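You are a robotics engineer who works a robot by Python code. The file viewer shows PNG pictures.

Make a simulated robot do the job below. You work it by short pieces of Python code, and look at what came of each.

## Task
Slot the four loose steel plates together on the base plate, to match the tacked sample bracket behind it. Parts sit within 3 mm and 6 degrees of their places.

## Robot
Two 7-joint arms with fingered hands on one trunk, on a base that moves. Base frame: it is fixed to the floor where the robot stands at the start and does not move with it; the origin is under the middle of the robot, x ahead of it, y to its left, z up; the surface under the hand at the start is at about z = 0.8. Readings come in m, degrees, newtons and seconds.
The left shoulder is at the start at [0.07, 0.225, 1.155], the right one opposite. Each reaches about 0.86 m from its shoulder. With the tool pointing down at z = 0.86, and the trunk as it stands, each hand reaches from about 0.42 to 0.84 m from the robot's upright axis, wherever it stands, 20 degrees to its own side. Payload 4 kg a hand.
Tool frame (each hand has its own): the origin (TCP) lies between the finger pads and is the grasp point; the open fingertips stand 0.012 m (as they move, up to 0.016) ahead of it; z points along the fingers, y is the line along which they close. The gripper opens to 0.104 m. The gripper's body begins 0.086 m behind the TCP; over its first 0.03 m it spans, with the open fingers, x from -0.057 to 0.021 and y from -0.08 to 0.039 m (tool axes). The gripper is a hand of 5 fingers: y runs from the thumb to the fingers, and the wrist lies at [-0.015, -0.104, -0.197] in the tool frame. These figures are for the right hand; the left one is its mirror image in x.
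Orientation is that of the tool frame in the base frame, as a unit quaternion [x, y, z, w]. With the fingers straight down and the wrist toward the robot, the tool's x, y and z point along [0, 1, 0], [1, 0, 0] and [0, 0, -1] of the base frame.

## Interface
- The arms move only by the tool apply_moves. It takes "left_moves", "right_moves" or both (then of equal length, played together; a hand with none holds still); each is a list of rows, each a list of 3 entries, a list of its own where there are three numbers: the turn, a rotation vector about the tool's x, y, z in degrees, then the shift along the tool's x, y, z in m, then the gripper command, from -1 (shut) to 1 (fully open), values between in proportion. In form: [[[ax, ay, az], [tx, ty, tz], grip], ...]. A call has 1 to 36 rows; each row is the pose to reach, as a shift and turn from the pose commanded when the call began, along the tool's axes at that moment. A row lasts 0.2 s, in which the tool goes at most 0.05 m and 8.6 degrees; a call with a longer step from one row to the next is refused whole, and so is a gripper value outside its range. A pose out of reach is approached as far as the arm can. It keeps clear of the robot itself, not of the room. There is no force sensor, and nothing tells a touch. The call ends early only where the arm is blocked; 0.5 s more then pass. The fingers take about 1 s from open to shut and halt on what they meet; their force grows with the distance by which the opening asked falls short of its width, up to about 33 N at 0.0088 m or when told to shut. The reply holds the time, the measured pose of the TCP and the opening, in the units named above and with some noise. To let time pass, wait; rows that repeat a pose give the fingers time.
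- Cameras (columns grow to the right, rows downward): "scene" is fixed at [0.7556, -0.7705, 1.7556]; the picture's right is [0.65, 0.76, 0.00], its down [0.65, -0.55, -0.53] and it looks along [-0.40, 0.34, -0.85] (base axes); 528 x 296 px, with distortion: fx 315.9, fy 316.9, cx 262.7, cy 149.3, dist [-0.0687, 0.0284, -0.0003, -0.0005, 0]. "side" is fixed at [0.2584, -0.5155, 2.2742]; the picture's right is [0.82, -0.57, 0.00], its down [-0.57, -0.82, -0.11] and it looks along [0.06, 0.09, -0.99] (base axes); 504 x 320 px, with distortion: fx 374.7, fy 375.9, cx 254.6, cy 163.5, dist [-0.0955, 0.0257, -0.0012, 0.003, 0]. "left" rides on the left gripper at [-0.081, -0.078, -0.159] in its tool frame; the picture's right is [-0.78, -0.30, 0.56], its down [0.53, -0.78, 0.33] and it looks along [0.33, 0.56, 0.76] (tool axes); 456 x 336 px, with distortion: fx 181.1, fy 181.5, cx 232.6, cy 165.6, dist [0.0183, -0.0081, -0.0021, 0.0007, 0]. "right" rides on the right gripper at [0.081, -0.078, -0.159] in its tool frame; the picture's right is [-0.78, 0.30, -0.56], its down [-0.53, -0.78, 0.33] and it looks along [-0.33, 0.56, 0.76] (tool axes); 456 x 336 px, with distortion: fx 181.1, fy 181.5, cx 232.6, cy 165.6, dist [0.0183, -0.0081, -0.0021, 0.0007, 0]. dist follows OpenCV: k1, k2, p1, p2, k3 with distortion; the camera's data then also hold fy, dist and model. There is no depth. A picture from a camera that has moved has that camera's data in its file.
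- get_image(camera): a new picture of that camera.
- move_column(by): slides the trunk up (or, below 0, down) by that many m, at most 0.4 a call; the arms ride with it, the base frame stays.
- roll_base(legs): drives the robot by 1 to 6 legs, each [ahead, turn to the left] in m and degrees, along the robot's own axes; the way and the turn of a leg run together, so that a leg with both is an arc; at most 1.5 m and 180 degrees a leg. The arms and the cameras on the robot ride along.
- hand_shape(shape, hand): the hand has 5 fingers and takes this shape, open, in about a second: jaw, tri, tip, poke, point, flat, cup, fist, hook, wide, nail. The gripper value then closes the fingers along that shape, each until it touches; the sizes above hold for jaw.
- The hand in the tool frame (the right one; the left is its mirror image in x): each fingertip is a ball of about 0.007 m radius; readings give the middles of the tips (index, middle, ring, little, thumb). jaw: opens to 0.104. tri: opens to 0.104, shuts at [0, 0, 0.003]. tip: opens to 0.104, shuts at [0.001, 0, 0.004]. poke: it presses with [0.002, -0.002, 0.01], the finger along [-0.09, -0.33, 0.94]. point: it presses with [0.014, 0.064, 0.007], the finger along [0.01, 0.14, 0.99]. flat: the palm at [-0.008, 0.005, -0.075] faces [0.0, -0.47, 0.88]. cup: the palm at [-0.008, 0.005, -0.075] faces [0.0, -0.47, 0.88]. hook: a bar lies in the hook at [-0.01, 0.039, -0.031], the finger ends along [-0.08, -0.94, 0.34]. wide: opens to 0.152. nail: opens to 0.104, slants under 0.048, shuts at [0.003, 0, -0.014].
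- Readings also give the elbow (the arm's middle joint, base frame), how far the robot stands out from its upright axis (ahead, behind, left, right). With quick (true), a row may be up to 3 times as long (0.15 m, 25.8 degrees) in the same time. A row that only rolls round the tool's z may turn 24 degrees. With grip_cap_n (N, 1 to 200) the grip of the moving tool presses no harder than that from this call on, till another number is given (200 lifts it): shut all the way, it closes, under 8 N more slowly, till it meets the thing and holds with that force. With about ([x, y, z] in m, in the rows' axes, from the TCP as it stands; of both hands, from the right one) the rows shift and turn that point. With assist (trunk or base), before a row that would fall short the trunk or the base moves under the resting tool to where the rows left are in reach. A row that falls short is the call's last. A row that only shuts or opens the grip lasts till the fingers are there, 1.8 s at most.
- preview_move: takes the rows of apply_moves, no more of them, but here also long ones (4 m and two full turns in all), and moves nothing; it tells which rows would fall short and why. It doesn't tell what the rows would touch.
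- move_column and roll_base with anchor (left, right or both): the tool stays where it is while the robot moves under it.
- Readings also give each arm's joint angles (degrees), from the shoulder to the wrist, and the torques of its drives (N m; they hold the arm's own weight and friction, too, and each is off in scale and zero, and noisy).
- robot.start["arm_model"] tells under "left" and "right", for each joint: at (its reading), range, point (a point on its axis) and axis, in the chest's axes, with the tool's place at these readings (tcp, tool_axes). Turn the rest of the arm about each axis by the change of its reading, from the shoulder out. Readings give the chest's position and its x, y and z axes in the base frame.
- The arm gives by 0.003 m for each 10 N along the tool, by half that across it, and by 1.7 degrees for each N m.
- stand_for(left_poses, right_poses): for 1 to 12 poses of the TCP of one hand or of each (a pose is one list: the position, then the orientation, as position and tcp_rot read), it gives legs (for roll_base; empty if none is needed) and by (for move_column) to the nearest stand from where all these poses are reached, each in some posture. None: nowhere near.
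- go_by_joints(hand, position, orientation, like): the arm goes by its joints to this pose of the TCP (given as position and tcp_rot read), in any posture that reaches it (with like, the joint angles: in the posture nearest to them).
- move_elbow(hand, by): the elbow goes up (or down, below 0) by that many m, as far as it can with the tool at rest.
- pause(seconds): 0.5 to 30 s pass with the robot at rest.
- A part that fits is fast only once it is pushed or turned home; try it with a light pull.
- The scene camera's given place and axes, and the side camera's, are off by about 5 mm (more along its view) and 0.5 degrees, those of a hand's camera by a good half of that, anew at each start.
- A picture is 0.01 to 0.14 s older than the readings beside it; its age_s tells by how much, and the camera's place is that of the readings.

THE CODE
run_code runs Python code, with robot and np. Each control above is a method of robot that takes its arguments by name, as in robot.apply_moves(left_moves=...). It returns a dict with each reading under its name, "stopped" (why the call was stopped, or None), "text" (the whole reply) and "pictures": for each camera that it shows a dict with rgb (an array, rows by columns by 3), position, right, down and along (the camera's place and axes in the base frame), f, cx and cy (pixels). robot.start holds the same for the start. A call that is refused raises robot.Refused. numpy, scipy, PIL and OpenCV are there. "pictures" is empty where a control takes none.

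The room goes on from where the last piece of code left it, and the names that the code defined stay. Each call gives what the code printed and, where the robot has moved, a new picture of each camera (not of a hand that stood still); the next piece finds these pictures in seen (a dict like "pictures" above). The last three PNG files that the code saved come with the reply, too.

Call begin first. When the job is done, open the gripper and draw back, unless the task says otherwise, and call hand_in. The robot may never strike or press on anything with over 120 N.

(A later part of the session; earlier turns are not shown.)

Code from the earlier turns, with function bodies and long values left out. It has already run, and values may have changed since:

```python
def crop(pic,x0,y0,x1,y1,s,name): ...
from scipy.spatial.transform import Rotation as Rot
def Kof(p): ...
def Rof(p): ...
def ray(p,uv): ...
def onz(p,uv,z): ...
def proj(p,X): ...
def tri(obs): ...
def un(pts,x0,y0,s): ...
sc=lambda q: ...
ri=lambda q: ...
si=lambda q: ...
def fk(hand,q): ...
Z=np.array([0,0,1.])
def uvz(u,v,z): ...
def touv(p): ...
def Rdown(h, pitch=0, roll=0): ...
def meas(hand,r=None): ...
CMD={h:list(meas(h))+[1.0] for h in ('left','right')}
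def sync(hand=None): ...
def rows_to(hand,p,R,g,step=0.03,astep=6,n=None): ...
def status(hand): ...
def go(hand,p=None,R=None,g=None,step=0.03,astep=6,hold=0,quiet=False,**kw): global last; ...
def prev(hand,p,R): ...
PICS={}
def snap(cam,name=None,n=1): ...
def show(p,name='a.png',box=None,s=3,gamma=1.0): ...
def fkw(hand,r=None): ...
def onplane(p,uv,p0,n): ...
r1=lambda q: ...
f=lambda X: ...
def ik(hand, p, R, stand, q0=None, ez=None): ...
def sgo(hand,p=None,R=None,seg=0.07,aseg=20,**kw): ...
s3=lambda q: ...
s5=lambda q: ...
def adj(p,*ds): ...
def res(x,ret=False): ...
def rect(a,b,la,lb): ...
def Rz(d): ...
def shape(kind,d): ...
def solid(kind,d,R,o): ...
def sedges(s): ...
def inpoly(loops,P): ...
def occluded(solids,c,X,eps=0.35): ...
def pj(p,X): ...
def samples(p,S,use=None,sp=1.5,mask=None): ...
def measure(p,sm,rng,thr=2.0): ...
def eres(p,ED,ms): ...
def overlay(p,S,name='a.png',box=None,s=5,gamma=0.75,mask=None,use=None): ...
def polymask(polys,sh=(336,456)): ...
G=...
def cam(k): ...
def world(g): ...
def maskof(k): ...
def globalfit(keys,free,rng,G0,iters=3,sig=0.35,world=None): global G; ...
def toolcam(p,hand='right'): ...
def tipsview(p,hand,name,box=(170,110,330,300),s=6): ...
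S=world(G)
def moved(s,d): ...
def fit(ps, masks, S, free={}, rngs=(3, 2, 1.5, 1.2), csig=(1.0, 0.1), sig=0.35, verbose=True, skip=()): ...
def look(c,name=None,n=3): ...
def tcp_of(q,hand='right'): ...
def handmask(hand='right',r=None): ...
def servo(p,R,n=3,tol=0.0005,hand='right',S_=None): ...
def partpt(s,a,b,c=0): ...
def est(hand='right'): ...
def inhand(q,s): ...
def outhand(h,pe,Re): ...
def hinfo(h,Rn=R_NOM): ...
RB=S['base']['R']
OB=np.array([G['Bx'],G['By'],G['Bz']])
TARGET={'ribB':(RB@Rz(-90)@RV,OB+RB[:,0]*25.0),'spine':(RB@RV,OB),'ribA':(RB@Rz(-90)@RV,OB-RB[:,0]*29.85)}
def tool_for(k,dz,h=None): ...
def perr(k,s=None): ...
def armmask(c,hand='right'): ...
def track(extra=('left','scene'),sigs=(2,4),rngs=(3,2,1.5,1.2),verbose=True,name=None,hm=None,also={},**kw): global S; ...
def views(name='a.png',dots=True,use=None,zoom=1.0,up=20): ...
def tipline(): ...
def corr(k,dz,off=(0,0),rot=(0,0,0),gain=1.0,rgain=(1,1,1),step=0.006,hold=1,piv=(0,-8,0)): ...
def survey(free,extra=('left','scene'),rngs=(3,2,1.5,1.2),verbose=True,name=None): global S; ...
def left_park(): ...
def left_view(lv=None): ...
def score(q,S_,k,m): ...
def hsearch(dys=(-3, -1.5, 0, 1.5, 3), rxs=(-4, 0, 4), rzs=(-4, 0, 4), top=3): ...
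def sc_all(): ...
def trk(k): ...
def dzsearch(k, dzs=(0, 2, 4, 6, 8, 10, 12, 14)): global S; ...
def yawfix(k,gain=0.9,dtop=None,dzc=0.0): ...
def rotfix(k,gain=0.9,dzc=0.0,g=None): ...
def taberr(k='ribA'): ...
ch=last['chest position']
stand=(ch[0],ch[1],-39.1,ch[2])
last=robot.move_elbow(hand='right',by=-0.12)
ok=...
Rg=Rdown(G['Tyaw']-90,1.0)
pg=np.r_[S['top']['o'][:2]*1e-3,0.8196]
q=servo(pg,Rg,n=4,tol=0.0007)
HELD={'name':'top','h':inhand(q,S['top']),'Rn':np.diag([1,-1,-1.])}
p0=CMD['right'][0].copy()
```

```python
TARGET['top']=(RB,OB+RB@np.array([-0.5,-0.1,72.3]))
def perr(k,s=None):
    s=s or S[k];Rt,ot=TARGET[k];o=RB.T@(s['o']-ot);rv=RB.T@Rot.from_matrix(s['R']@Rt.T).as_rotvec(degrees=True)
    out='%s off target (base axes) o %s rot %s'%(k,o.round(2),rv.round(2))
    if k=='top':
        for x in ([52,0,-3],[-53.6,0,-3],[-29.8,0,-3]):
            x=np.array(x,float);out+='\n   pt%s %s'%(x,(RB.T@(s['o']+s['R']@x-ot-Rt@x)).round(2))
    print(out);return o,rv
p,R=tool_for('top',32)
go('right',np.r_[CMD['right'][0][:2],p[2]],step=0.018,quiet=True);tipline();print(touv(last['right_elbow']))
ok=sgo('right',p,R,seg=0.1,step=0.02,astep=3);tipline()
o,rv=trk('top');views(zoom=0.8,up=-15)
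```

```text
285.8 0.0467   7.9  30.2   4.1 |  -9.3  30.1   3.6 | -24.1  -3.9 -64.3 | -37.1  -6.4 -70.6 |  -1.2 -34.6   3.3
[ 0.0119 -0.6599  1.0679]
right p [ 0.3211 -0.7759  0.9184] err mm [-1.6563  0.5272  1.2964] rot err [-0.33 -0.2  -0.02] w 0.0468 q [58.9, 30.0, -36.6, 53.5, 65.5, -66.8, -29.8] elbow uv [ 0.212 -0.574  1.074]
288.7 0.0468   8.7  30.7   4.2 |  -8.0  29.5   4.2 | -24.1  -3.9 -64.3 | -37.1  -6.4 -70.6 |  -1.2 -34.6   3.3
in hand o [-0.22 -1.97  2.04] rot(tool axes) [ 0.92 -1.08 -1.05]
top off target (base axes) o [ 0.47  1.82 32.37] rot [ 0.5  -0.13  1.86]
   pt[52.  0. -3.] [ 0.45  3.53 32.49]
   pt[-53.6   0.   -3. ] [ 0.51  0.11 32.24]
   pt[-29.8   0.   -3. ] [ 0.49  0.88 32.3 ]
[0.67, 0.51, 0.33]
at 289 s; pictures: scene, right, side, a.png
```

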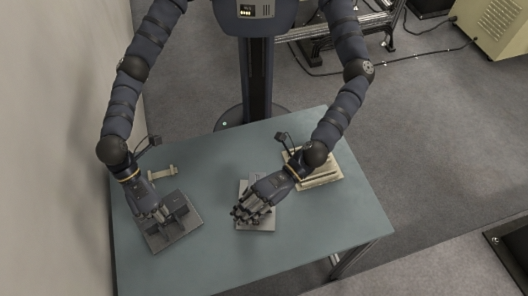

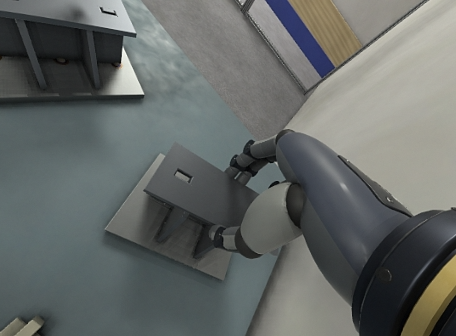

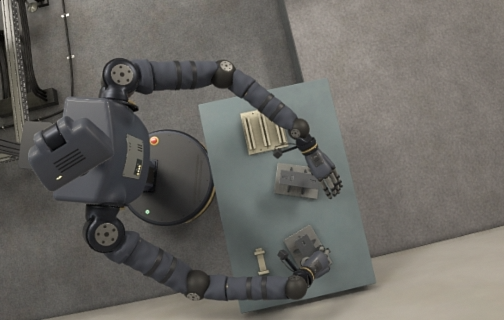

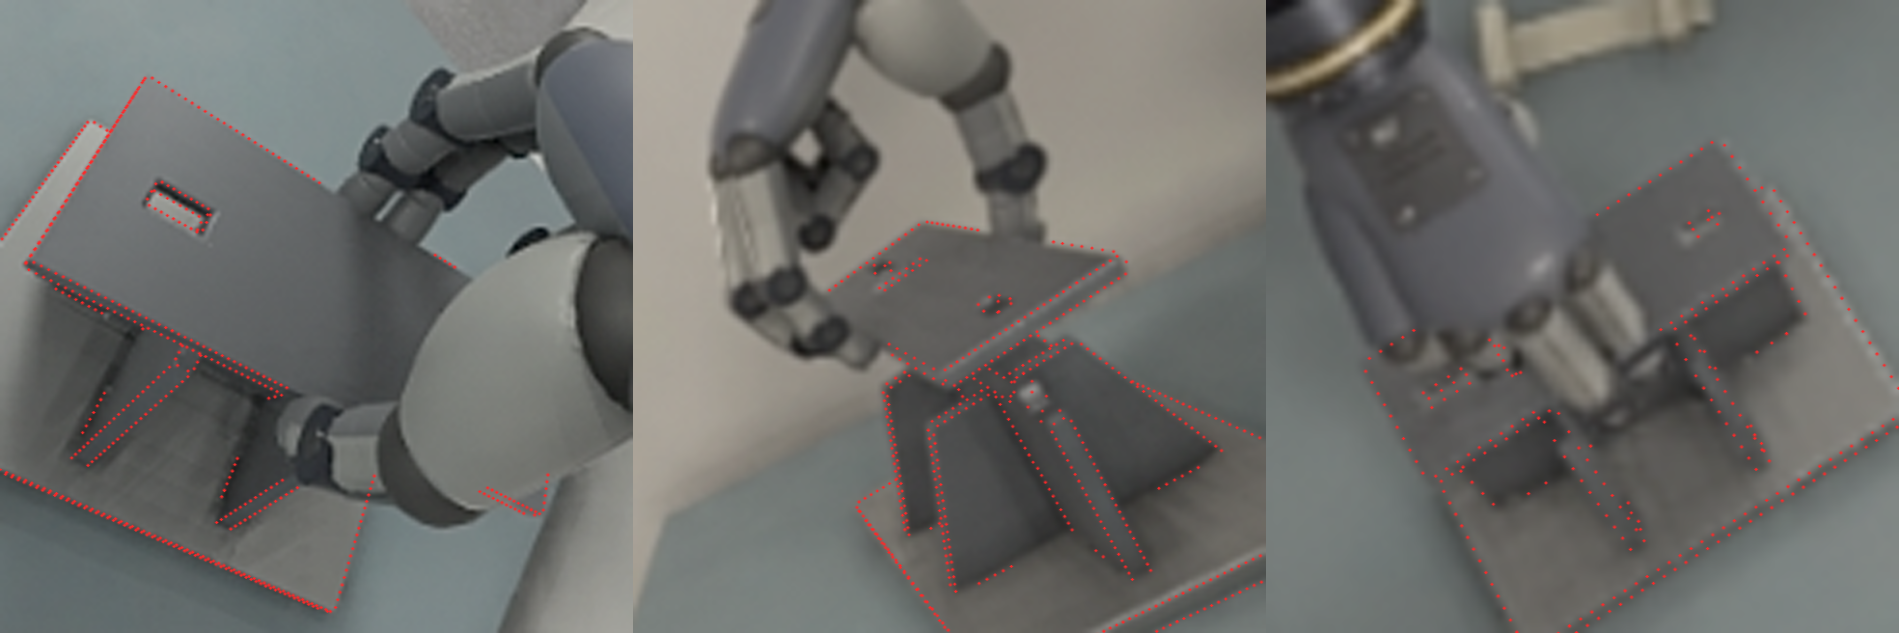

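```python
def toperr():
    s=S['top'];Rt,ot=TARGET['top']
    return np.array([(RB.T@(s['o']+s['R']@x-ot-Rt@x))[:2] for x in (np.array([52,0,-3.]),np.array([-53.6,0,-3.]))])
for i in range(4):
    corr('top',12,piv=(0,0,-3),step=0.008,gain=1 if i==0 else 0.7,rgain=(0.8,0.8,0.9));o,rv=trk('top');tipline()
    if np.abs(toperr()).max()<0.55 and np.abs(rv[:2]).max()<0.8: break
views(zoom=0.9,up=-10)
```

```text
in hand o [ 0.34 -2.19  1.85] rot(tool axes) [ 1.05 -0.98  0.53]
top off target (base axes) o [-0.48 -0.25 12.21] rot [ 0.25  0.04 -1.66]
   pt[52.  0. -3.] [-0.5  -1.74 12.17]
   pt[-53.6   0.   -3. ] [-0.46  1.32 12.25]
   pt[-29.8   0.   -3. ] [-0.47  0.63 12.23]
[0.71, 0.42, 0.29]
290.2 0.0469   8.7  30.7   4.2 |  -8.0  29.5   4.2 | -24.1  -3.9 -64.3 | -37.1  -6.4 -70.6 |   0.8 -33.4   3.1
in hand o [ 0.35 -2.21  1.8 ] rot(tool axes) [ 1.2  -0.97  0.45]
top off target (base axes) o [ 1.18 -0.79 13.33] rot [ 0.14 -0.41 -0.04]
   pt[52.  0. -3.] [ 1.2  -0.82 13.7 ]
   pt[-53.6   0.   -3. ] [ 1.2  -0.74 12.95]
   pt[-29.8   0.   -3. ] [ 1.2  -0.76 13.12]
[0.72, 0.43, 0.27]
291.0 0.0468   8.7  30.7   4.2 |  -8.0  29.5   4.2 | -24.1  -3.9 -64.3 | -37.1  -6.4 -70.6 |   0.8 -33.4   3.1
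in hand o [-0.08 -2.13  1.92] rot(tool axes) [ 1.23 -1.13 -0.27]
top off target (base axes) o [-0.64 -0.59 12.29] rot [0.53 0.14 0.65]
   pt[52.  0. -3.] [-0.65  0.03 12.16]
   pt[-53.6   0.   -3. ] [-0.65 -1.17 12.41]
   pt[-29.8   0.   -3. ] [-0.65 -0.9  12.36]
[0.67, 0.42, 0.28]
291.5 0.0468   8.7  30.7   4.2 |  -8.0  29.5   4.2 | -24.1  -3.9 -64.3 | -37.1  -6.4 -70.6 |  -0.5 -33.8   3.3
in hand o [-0.06 -2.17  1.9 ] rot(tool axes) [ 1.3  -1.07 -0.29]
top off target (base axes) o [ 0.47  0.85 11.38] rot [-0.11  0.01  0.15]
   pt[52.  0. -3.] [ 0.47  0.98 11.38]
   pt[-53.6   0.   -3. ] [ 0.47  0.7  11.39]
   pt[-29.8   0.   -3. ] [ 0.47  0.77 11.39]
[0.72, 0.42, 0.26]
292.0 0.0468   8.7  30.7   4.2 |  -8.0  29.5   4.2 | -24.1  -3.9 -64.3 | -37.1  -6.4 -70.6 |  -0.5 -33.8   3.3
at 292 s; pictures: scene, right, side, a.png
```

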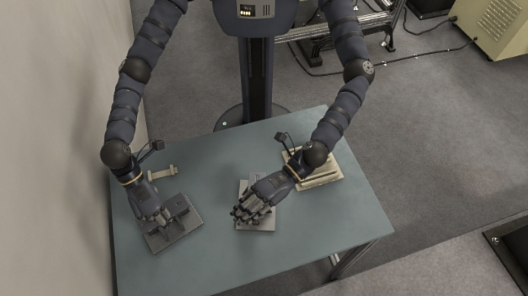

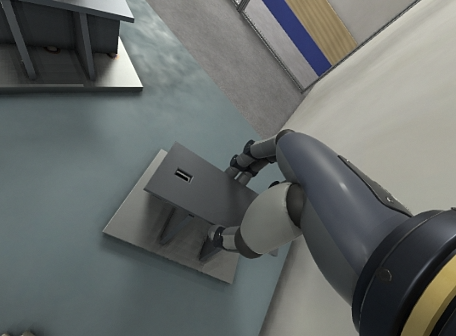

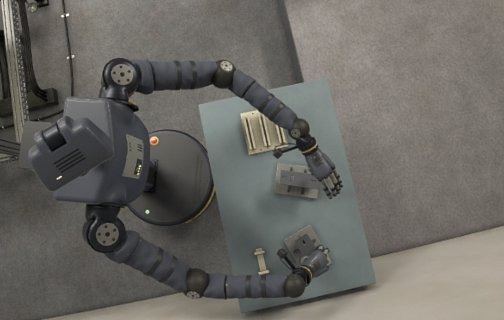

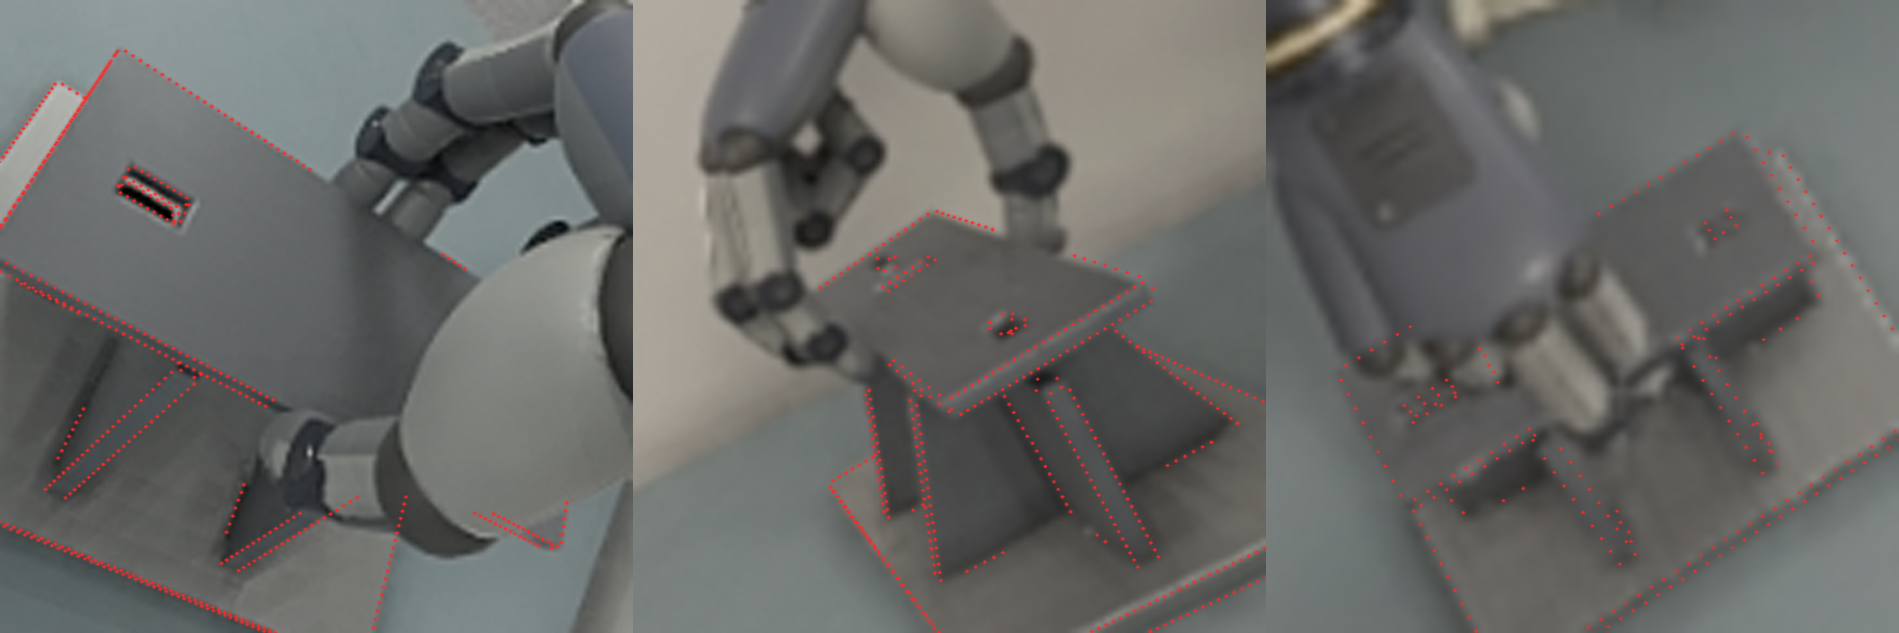

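```python
for dz in (8.8,5):
    corr('top',dz,piv=(0,0,-3),step=0.003,gain=0.55,rgain=(0,0,0.6));o,rv=trk('top');tipline()
    if np.abs(toperr()).max()>1.2: break
views(zoom=0.9,up=-10);status('right')
```

```text
in hand o [-0.09 -2.15  1.96] rot(tool axes) [ 1.26 -1.08 -0.29]
top off target (base axes) o [-0.16  0.18  8.86] rot [-0.12  0.08  0.18]
   pt[52.  0. -3.] [-0.16  0.33  8.79]
   pt[-53.6   0.   -3. ] [-0.16  0.    8.93]
   pt[-29.8   0.   -3. ] [-0.16  0.08  8.9 ]
[0.72, 0.42, 0.26]
292.6 0.0468   8.7  30.7   4.2 |  -8.0  29.5   4.2 | -24.1  -3.9 -64.3 | -37.1  -6.4 -70.6 |  -0.5 -33.8   3.3
in hand o [-0.33 -1.79  2.66] rot(tool axes) [ 0.54 -1.8  -0.11]
top off target (base axes) o [ 0.6  -0.37  3.91] rot [-0.89  0.74 -0.06]
   pt[52.  0. -3.] [ 0.56 -0.48  3.24]
   pt[-53.6   0.   -3. ] [ 0.57 -0.36  4.61]
   pt[-29.8   0.   -3. ] [ 0.57 -0.39  4.3 ]
[0.64, 0.42, 0.26]
293.7 0.0468   8.7  30.7   4.2 |  -8.0  29.5   4.2 | -24.1  -3.9 -64.3 | -37.1  -6.4 -70.6 |  -0.5 -33.8   3.3
right p [ 0.3234 -0.776   0.8896] err mm [-0.489   1.2559  1.0698] rot err [-0.07 -0.13  0.16] w 0.0468 q [56.4, 29.1, -36.0, 52.1, 65.2, -62.9, -31.0] elbow uv [ 0.207 -0.571  1.064]
at 294 s; pictures: scene, right, side, a.png
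```

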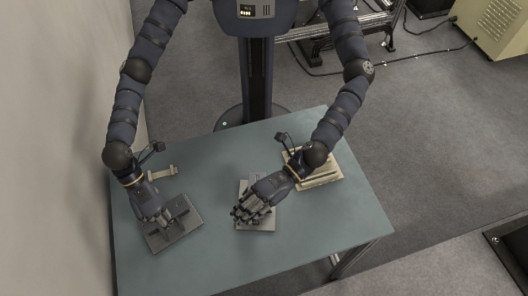

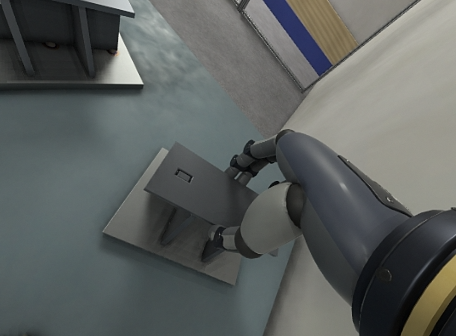

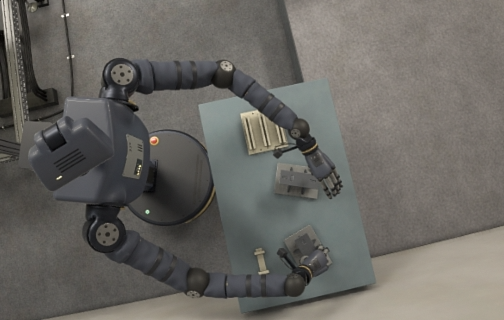

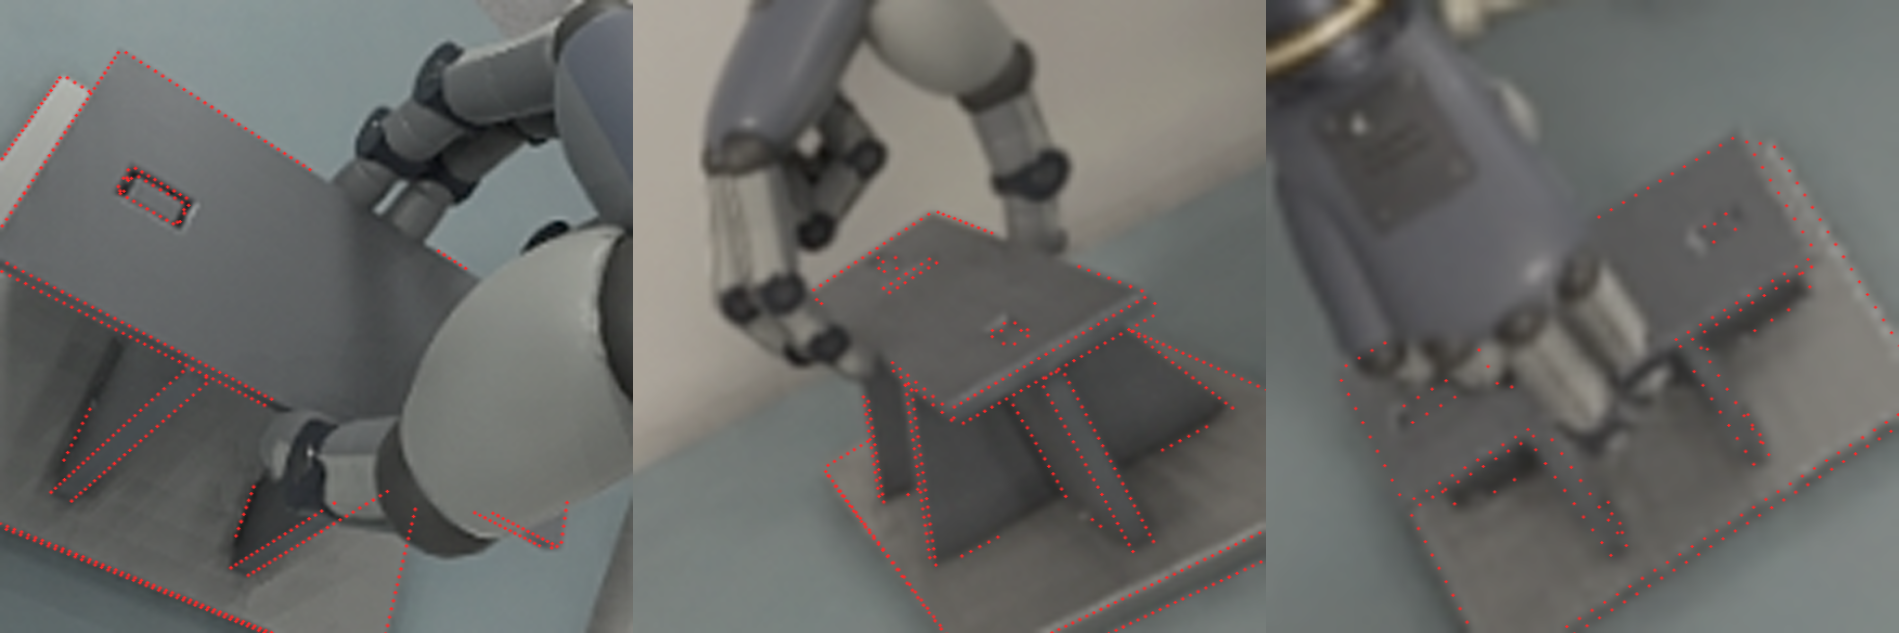

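```python
go('right',CMD['right'][0]+RB@np.array([-0.0003,0.0002,-0.0055]),step=0.002,hold=1,quiet=True);o,rv=trk('top');tipline();status('right')
views(zoom=0.9,up=-10,dots=False)
```

```text
in hand o [-0.43 -1.77  2.47] rot(tool axes) [ 1.23 -1.55  0.18]
top off target (base axes) o [ 0.29 -0.33  0.66] rot [-0.28  0.46 -0.26]
   pt[52.  0. -3.] [ 0.27 -0.58  0.25]
   pt[-53.6   0.   -3. ] [ 0.27 -0.09  1.09]
   pt[-29.8   0.   -3. ] [ 0.27 -0.2   0.9 ]
[0.65, 0.46, 0.26]
294.5 0.0465   7.9  29.8   3.7 |  -8.7  30.6   3.7 | -24.1  -3.9 -64.3 | -37.1  -6.4 -70.6 |  -0.5 -33.8   3.3
right p [ 0.3221 -0.7765  0.8857] err mm [-1.5639  1.0375  2.6698] rot err [ 0.   -0.21  0.24] w 0.0465 q [56.1, 29.0, -35.9, 51.6, 65.3, -62.5, -31.6] elbow uv [ 0.208 -0.568  1.062]
at 295 s; pictures: scene, right, side, a.png
```

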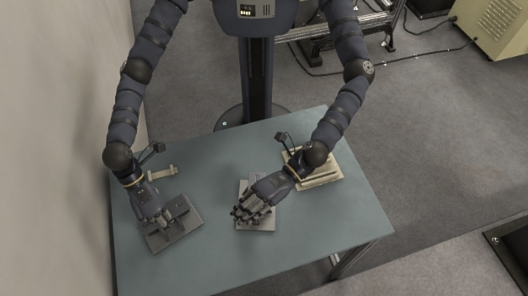

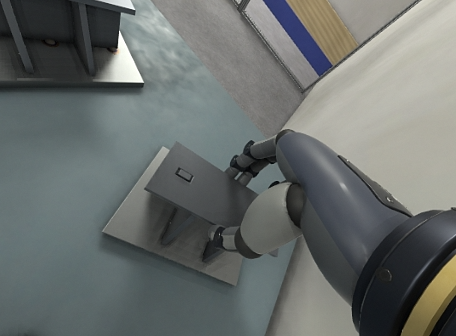

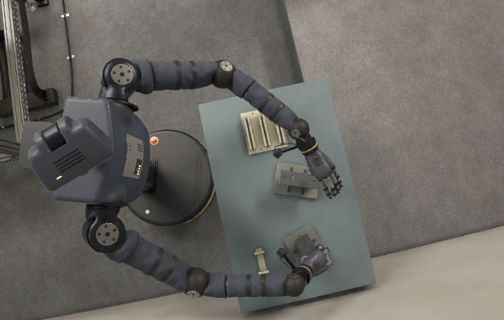

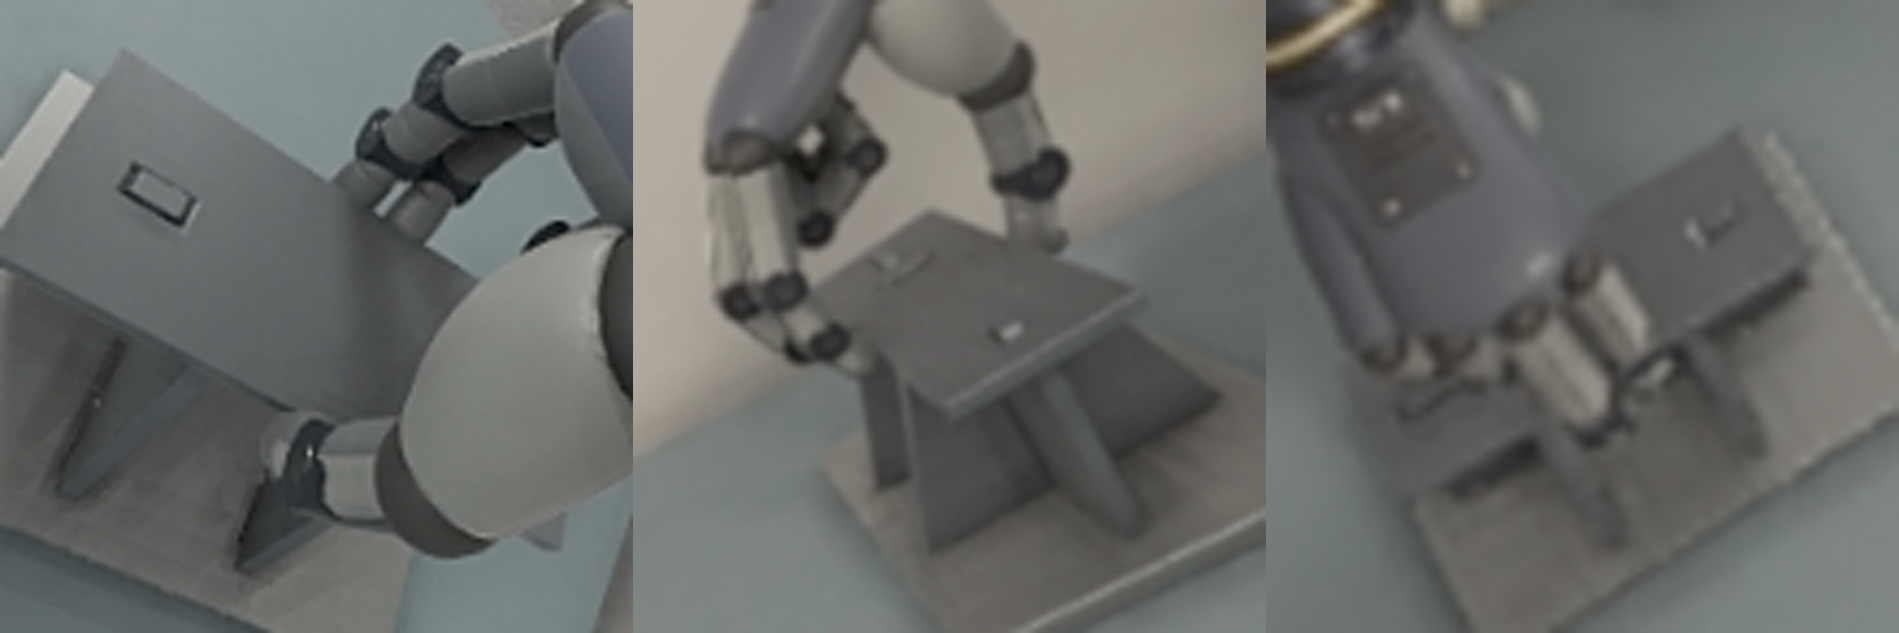

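```python
go('right',CMD['right'][0]-[0,0,0.0015],hold=1,quiet=True);o,rv=trk('top');status('right')
go('right',CMD['right'][0]+[0,0,0.002],quiet=True)
go('right',g=0.45,hold=2,quiet=True);tipline()
go('right',CMD['right'][0]+[0,0,0.06],step=0.01)
fr={'top':(1.5,2),'ribA':(1,2),'ribB':(1,2),'spine':(1,2)}
survey(fr,name='r24',verbose=False);[perr(k) for k in fr]
sgo('right',np.array([0.27,-0.79,0.95]),Rdown(-35,15),seg=0.1)
survey(fr,name='r25',verbose=False);[perr(k) for k in fr];views('a.png',up=-25,zoom=0.9)
show(PICS['r25'],'b.png',(70,110,260,300),6,0.75)
```

```text
in hand o [-0.46 -1.68  2.2 ] rot(tool axes) [ 1.31 -1.49  0.27]
top off target (base axes) o [ 0.48 -0.18  0.64] rot [-0.15  0.45 -0.37]
   pt[52.  0. -3.] [ 0.45 -0.52  0.23]
   pt[-53.6   0.   -3. ] [0.46 0.17 1.07]
   pt[-29.8   0.   -3. ] [0.46 0.01 0.88]
[0.66, 0.45, 0.26]
right p [ 0.3219 -0.7763  0.8854] err mm [-1.7639  1.2375  3.8698] rot err [-0.15 -0.04  0.24] w 0.0464 q [56.1, 29.0, -36.0, 51.6, 65.3, -62.5, -31.6] elbow uv [ 0.208 -0.568  1.062]
297.1 0.0773   9.2  45.7   4.1 |  -9.4  44.2   4.5 | -25.7  -6.7 -56.1 | -36.0  -7.9 -62.0 |   0.3 -46.4   2.4
right p [ 0.3228 -0.7781  0.9459] err mm [-0.8639 -0.5625  2.3698] rot err [-0.15 -0.04  0.16] w 0.0769 q [60.2, 30.6, -35.4, 55.8, 64.7, -68.8, -27.3] elbow uv [ 0.21  -0.577  1.082]
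top off target (base axes) o [-0.04 -0.02  0.24] rot [ 0.04  0.41 -0.25]
   pt[52.  0. -3.] [-0.06 -0.25 -0.13]
   pt[-53.6   0.   -3. ] [-0.05  0.21  0.62]
   pt[-29.8   0.   -3. ] [-0.06  0.11  0.45]
ribA off target (base axes) o [-0.97 -0.06 -0.62] rot [0.41 0.39 0.16]
ribB off target (base axes) o [-0.13  0.1  -0.87] rot [ 0.12 -0.33  0.88]
spine off target (base axes) o [-0.73 -0.16 -1.17] rot [-0.51 -0.61 -0.42]
right p [ 0.2692 -0.7891  0.9532] err mm [-0.8  0.9  3.2] rot err [-0.06 -0.41 -0.19] w 0.0769 q [40.4, 43.3, -30.0, 88.8, 37.3, -56.9, 20.5] elbow uv [ 0.109 -0.616  1.038]
top off target (base axes) o [-0.26  0.    0.28] rot [-0.25  0.37 -0.53]
   pt[52.  0. -3.] [-0.28 -0.49 -0.06]
   pt[-53.6   0.   -3. ] [-0.28  0.48  0.62]
   pt[-29.8   0.   -3. ] [-0.28  0.27  0.47]
ribA off target (base axes) o [-0.9  -0.19 -0.58] rot [-0.02  0.07 -0.02]
ribB off target (base axes) o [ 0.1  -0.01 -0.87] rot [ 0.03 -0.39  0.69]
spine off target (base axes) o [-0.59  0.04 -1.3 ] rot [-0.69 -0.59 -0.86]
at 301 s; pictures: scene, right, side, a.png, b.png
```

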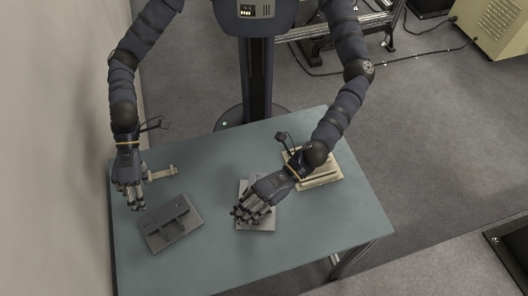

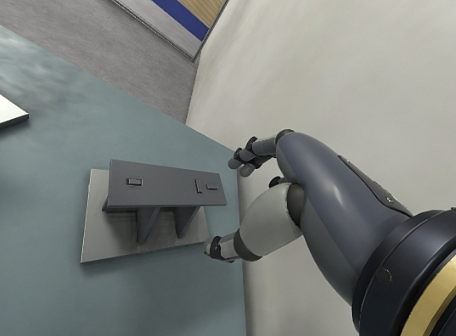

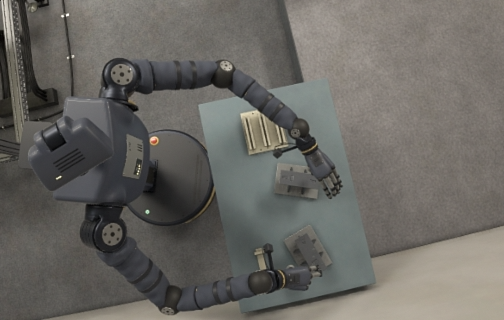

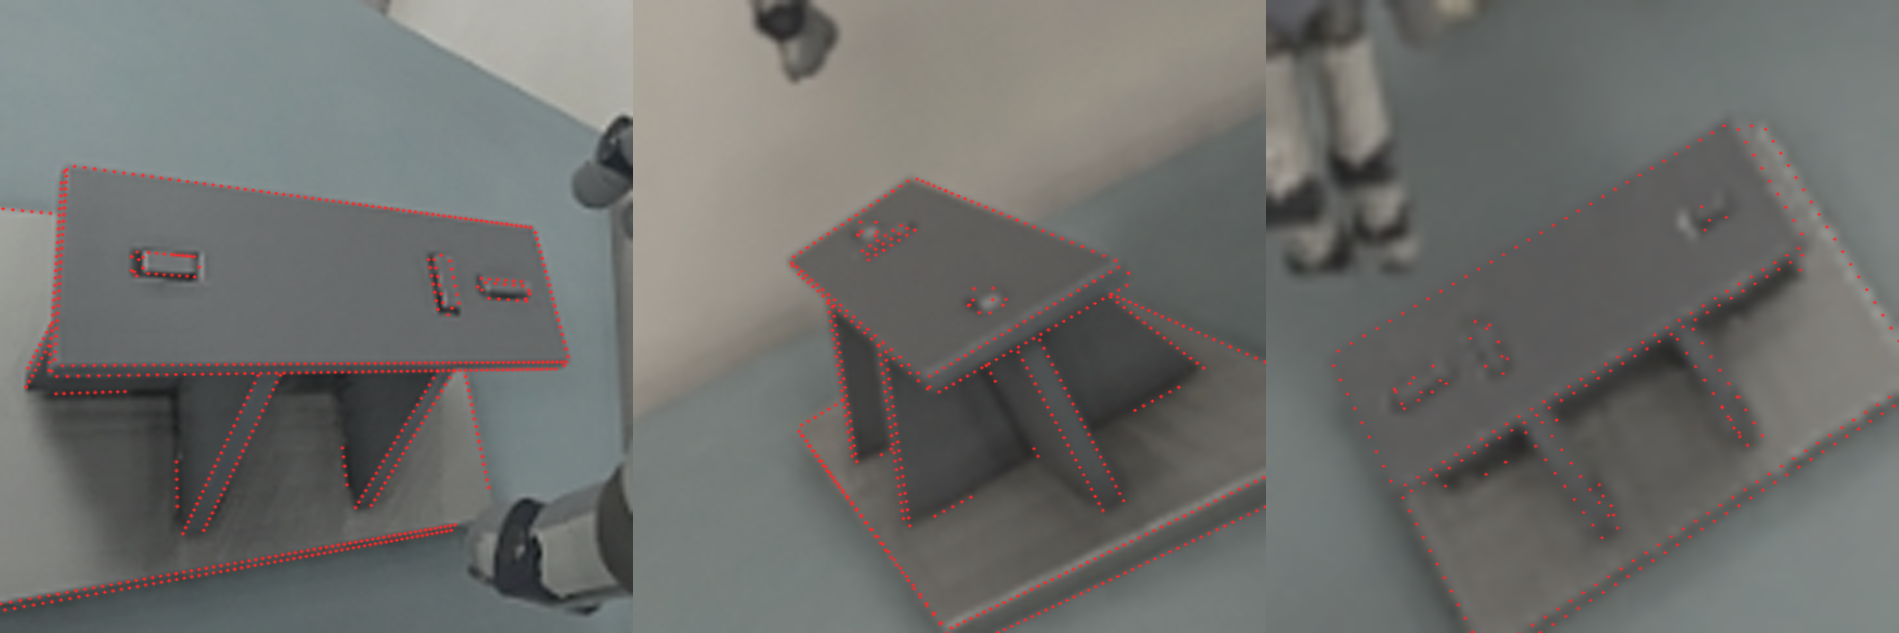

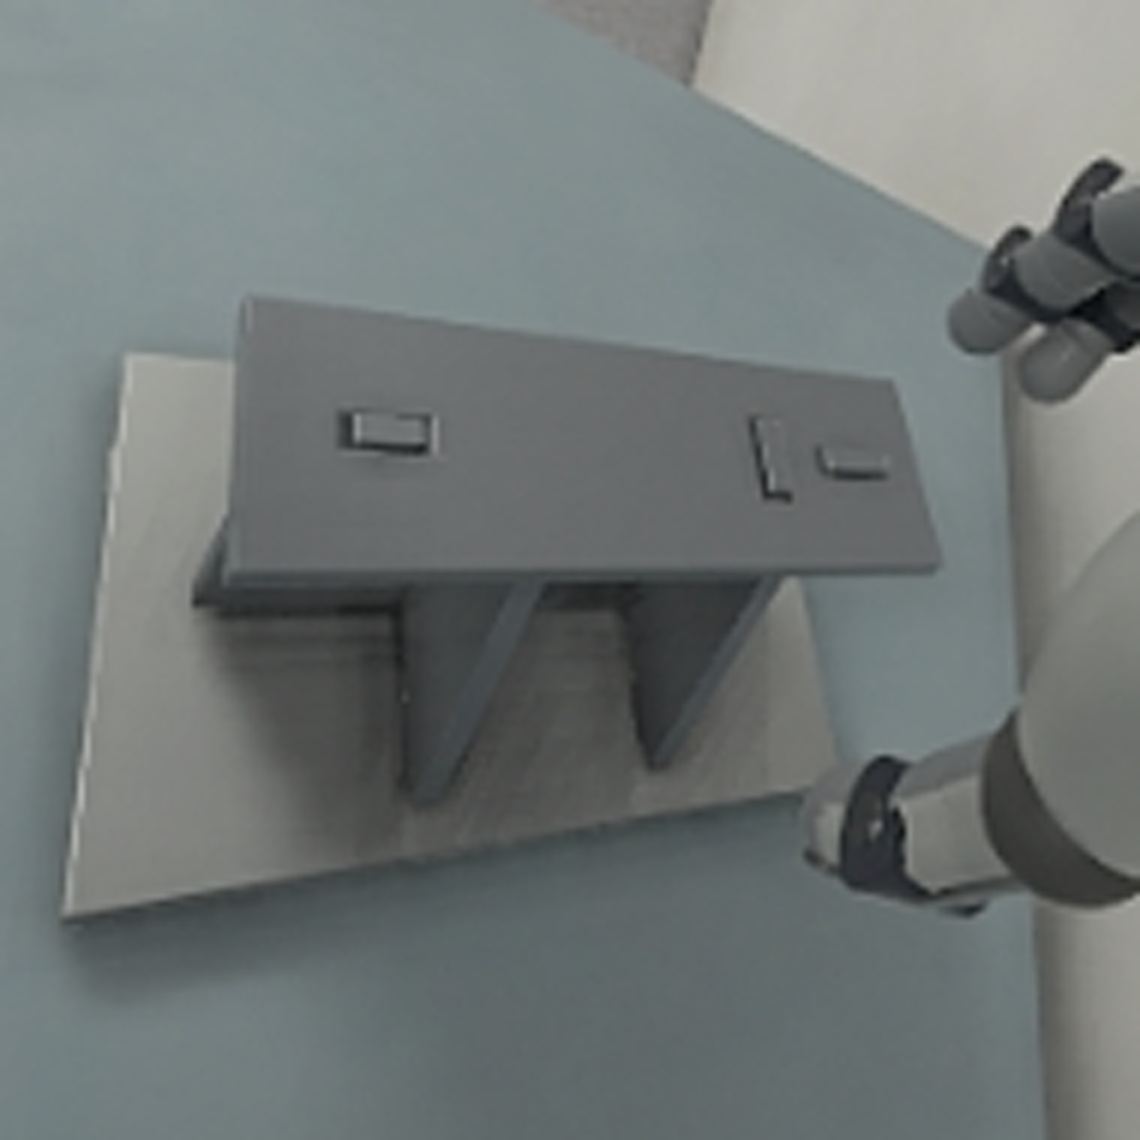

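```python
ok=sgo('right',uvz(0.50,-0.48,1.04),Rdown(-40),seg=0.07)
last=robot.hand_shape(shape='jaw',hand='right');go('right',g=1.0,quiet=True)
ok=left_park()
last=robot.pause(seconds=3)
survey(fr,extra=('scene',),name='r26',verbose=False);[perr(k) for k in fr]
print(last['right_grip_width'],last['left_grip_width'])
show(snap('scene',None,4),'a.png',(110,110,380,280),6,0.8);show(PICS['r26'],'b.png',(0,40,300,300),4,0.8)
```

```text
right p [ 0.2629 -0.6379  1.0437] err mm [-0.8781  3.0533  3.7   ] rot err [-0.36 -0.04  0.05] w 0.0769 q [53.0, 35.3, -34.2, 108.6, 37.8, -100.2, 39.6] elbow uv [ 0.175 -0.594  1.061]
left p [ 0.4915 -0.5882  1.012 ] err mm [-2.6168  1.3325 -3.    ] rot err [ 0.08 -0.24 -0.05] w 0.1036 q [70.7, 20.4, -71.5, 62.5, 105.4, -24.6, -39.2] elbow uv [0.435 0.094 1.114]
left p [ 0.5295 -0.2854  1.059 ] err mm [ 0.7015  2.4752 -1.    ] rot err [-0.36  0.17  0.07] w 0.1036 q [83.1, 66.5, -80.8, 118.8, 53.6, -53.2, 47.1] elbow uv [0.338 0.32  1.201]
left p [ 0.5348 -0.0153  1.0489] err mm [-3.3889  3.4807 -1.1   ] rot err [-0.1  -0.05  0.03] w 0.1036 q [85.8, 105.2, -79.8, 126.7, 77.2, -61.1, 29.6] elbow uv [0.139 0.406 1.22 ]
top off target (base axes) o [-1.24  0.33  0.78] rot [-0.06 -0.28 -0.22]
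   pt[52.  0. -3.] [-1.22  0.12  1.03]
   pt[-53.6   0.   -3. ] [-1.22  0.53  0.51]
   pt[-29.8   0.   -3. ] [-1.22  0.44  0.63]
ribA off target (base axes) o [-0.95 -0.13 -0.44] rot [-0.05 -0.28  0.4 ]
ribB off target (base axes) o [ 0.11  0.06 -0.84] rot [ 0.04 -0.51  1.13]
spine off target (base axes) o [-0.73  0.09 -1.3 ] rot [-0.54 -0.35 -0.3 ]
0.0979 0.1036
at 319 s; pictures: scene, right, left, side, a.png, b.png
```

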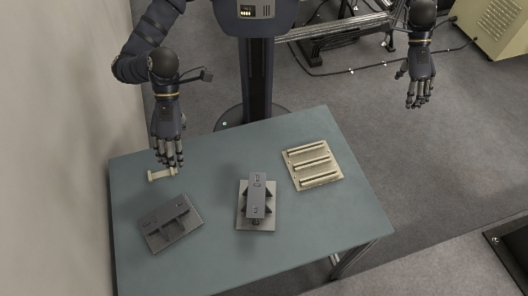

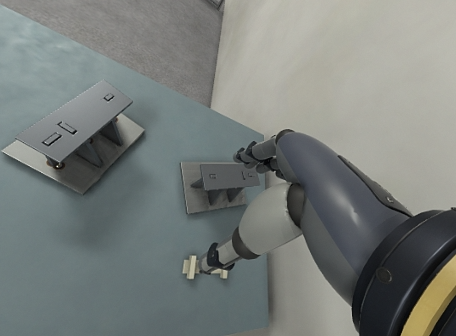

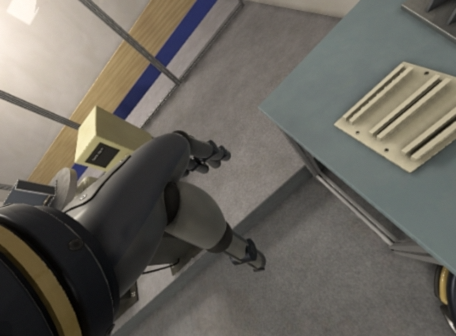

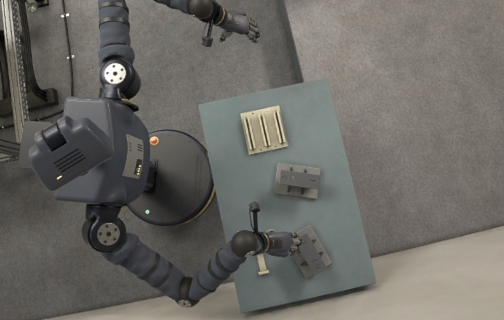

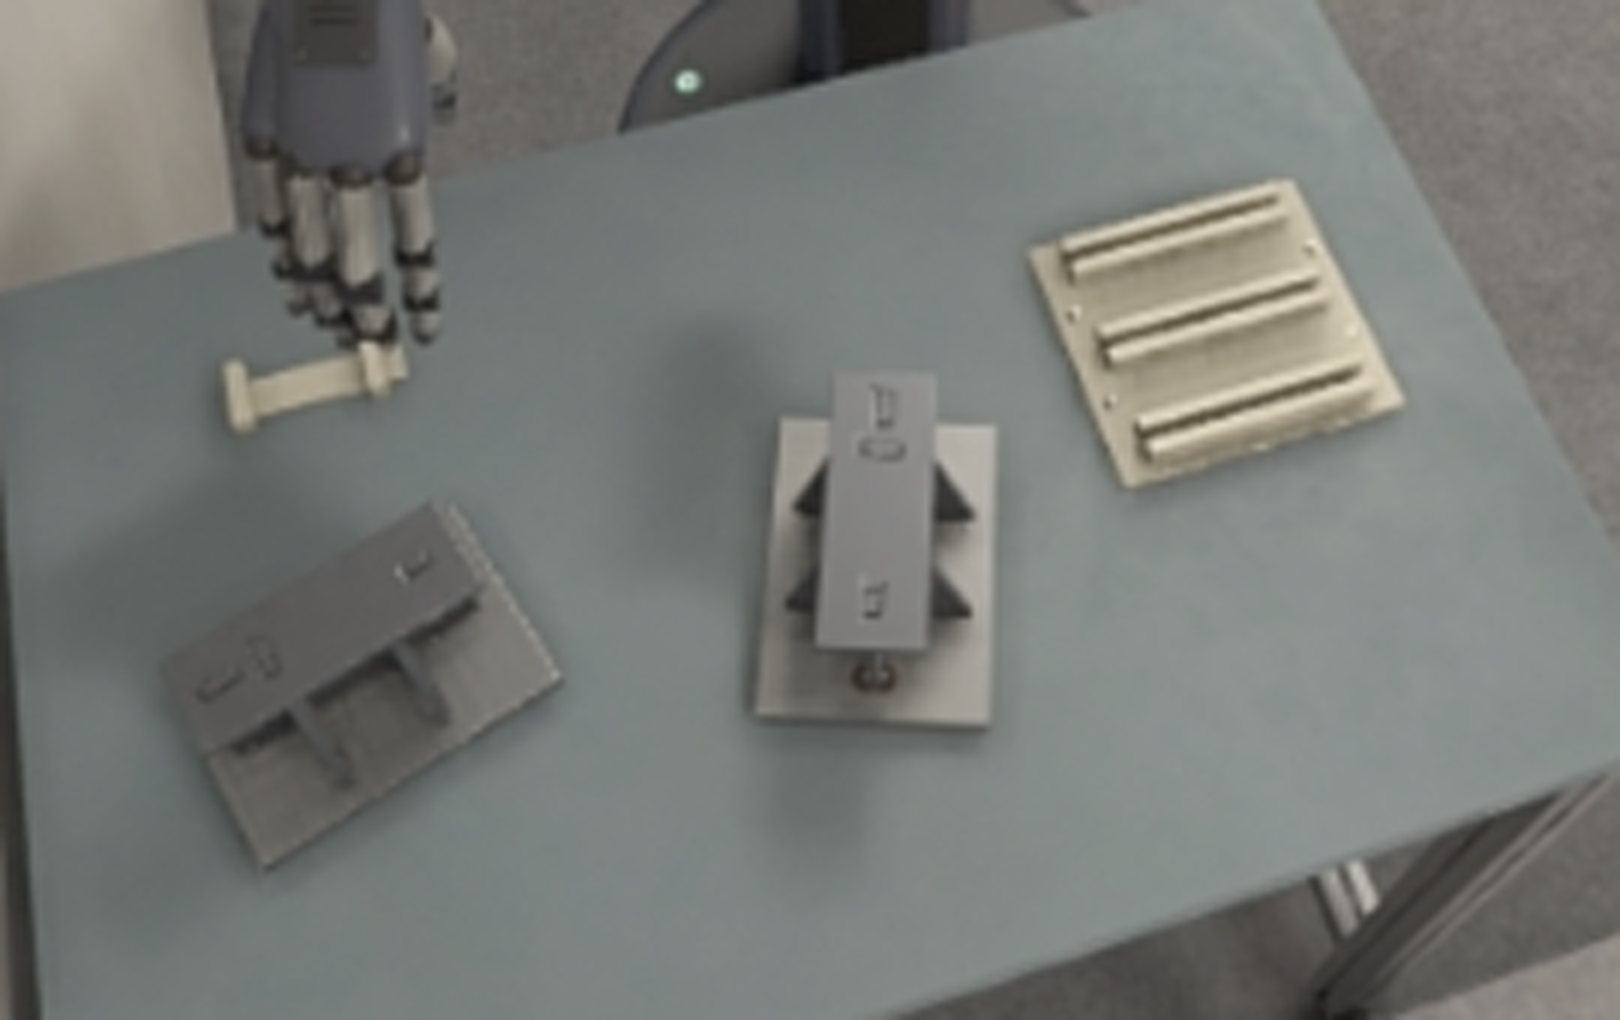

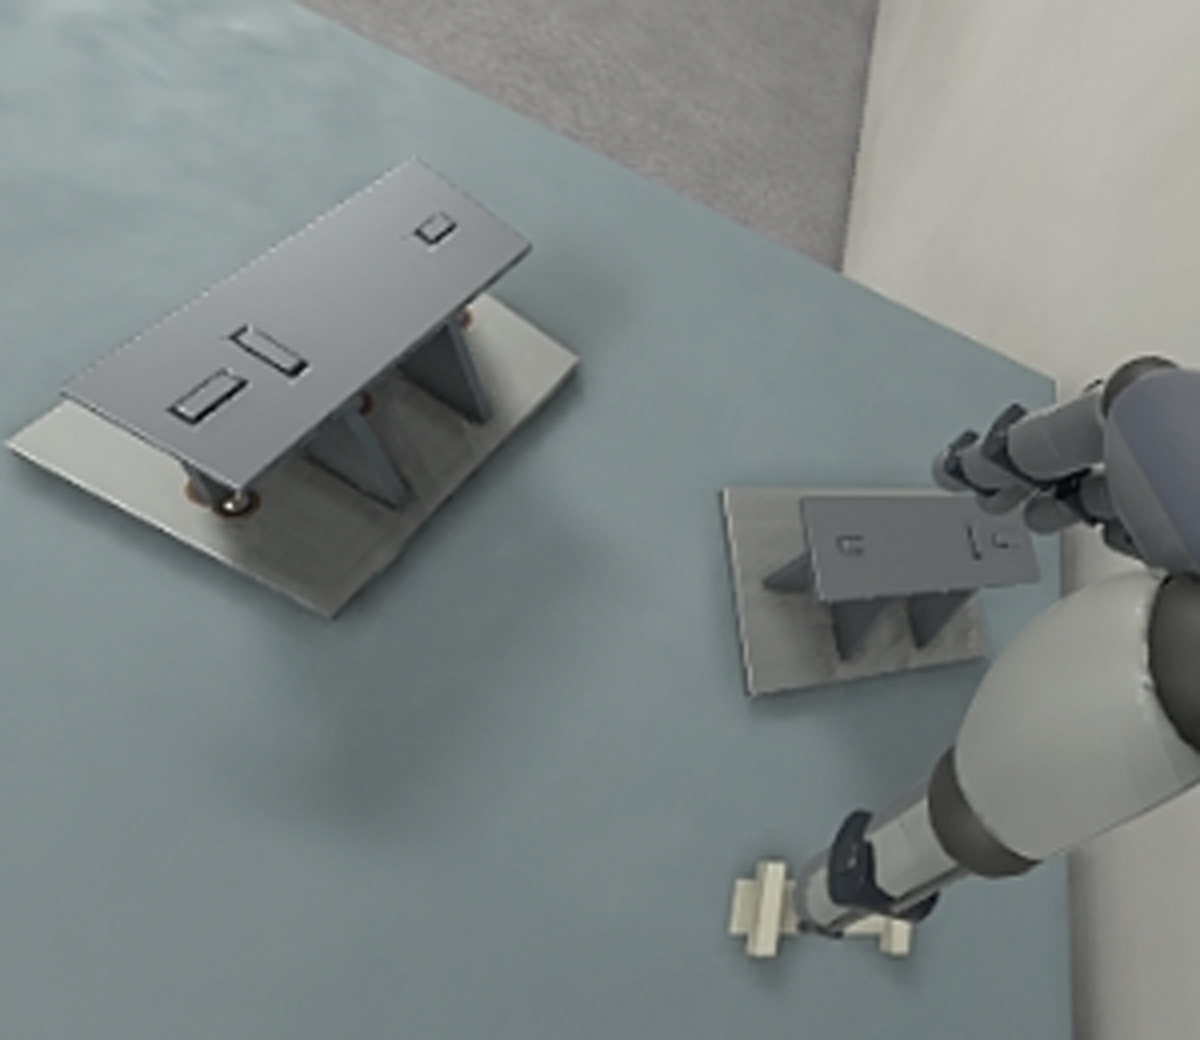

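Request:
hand_in()

```text
Handed in.
```

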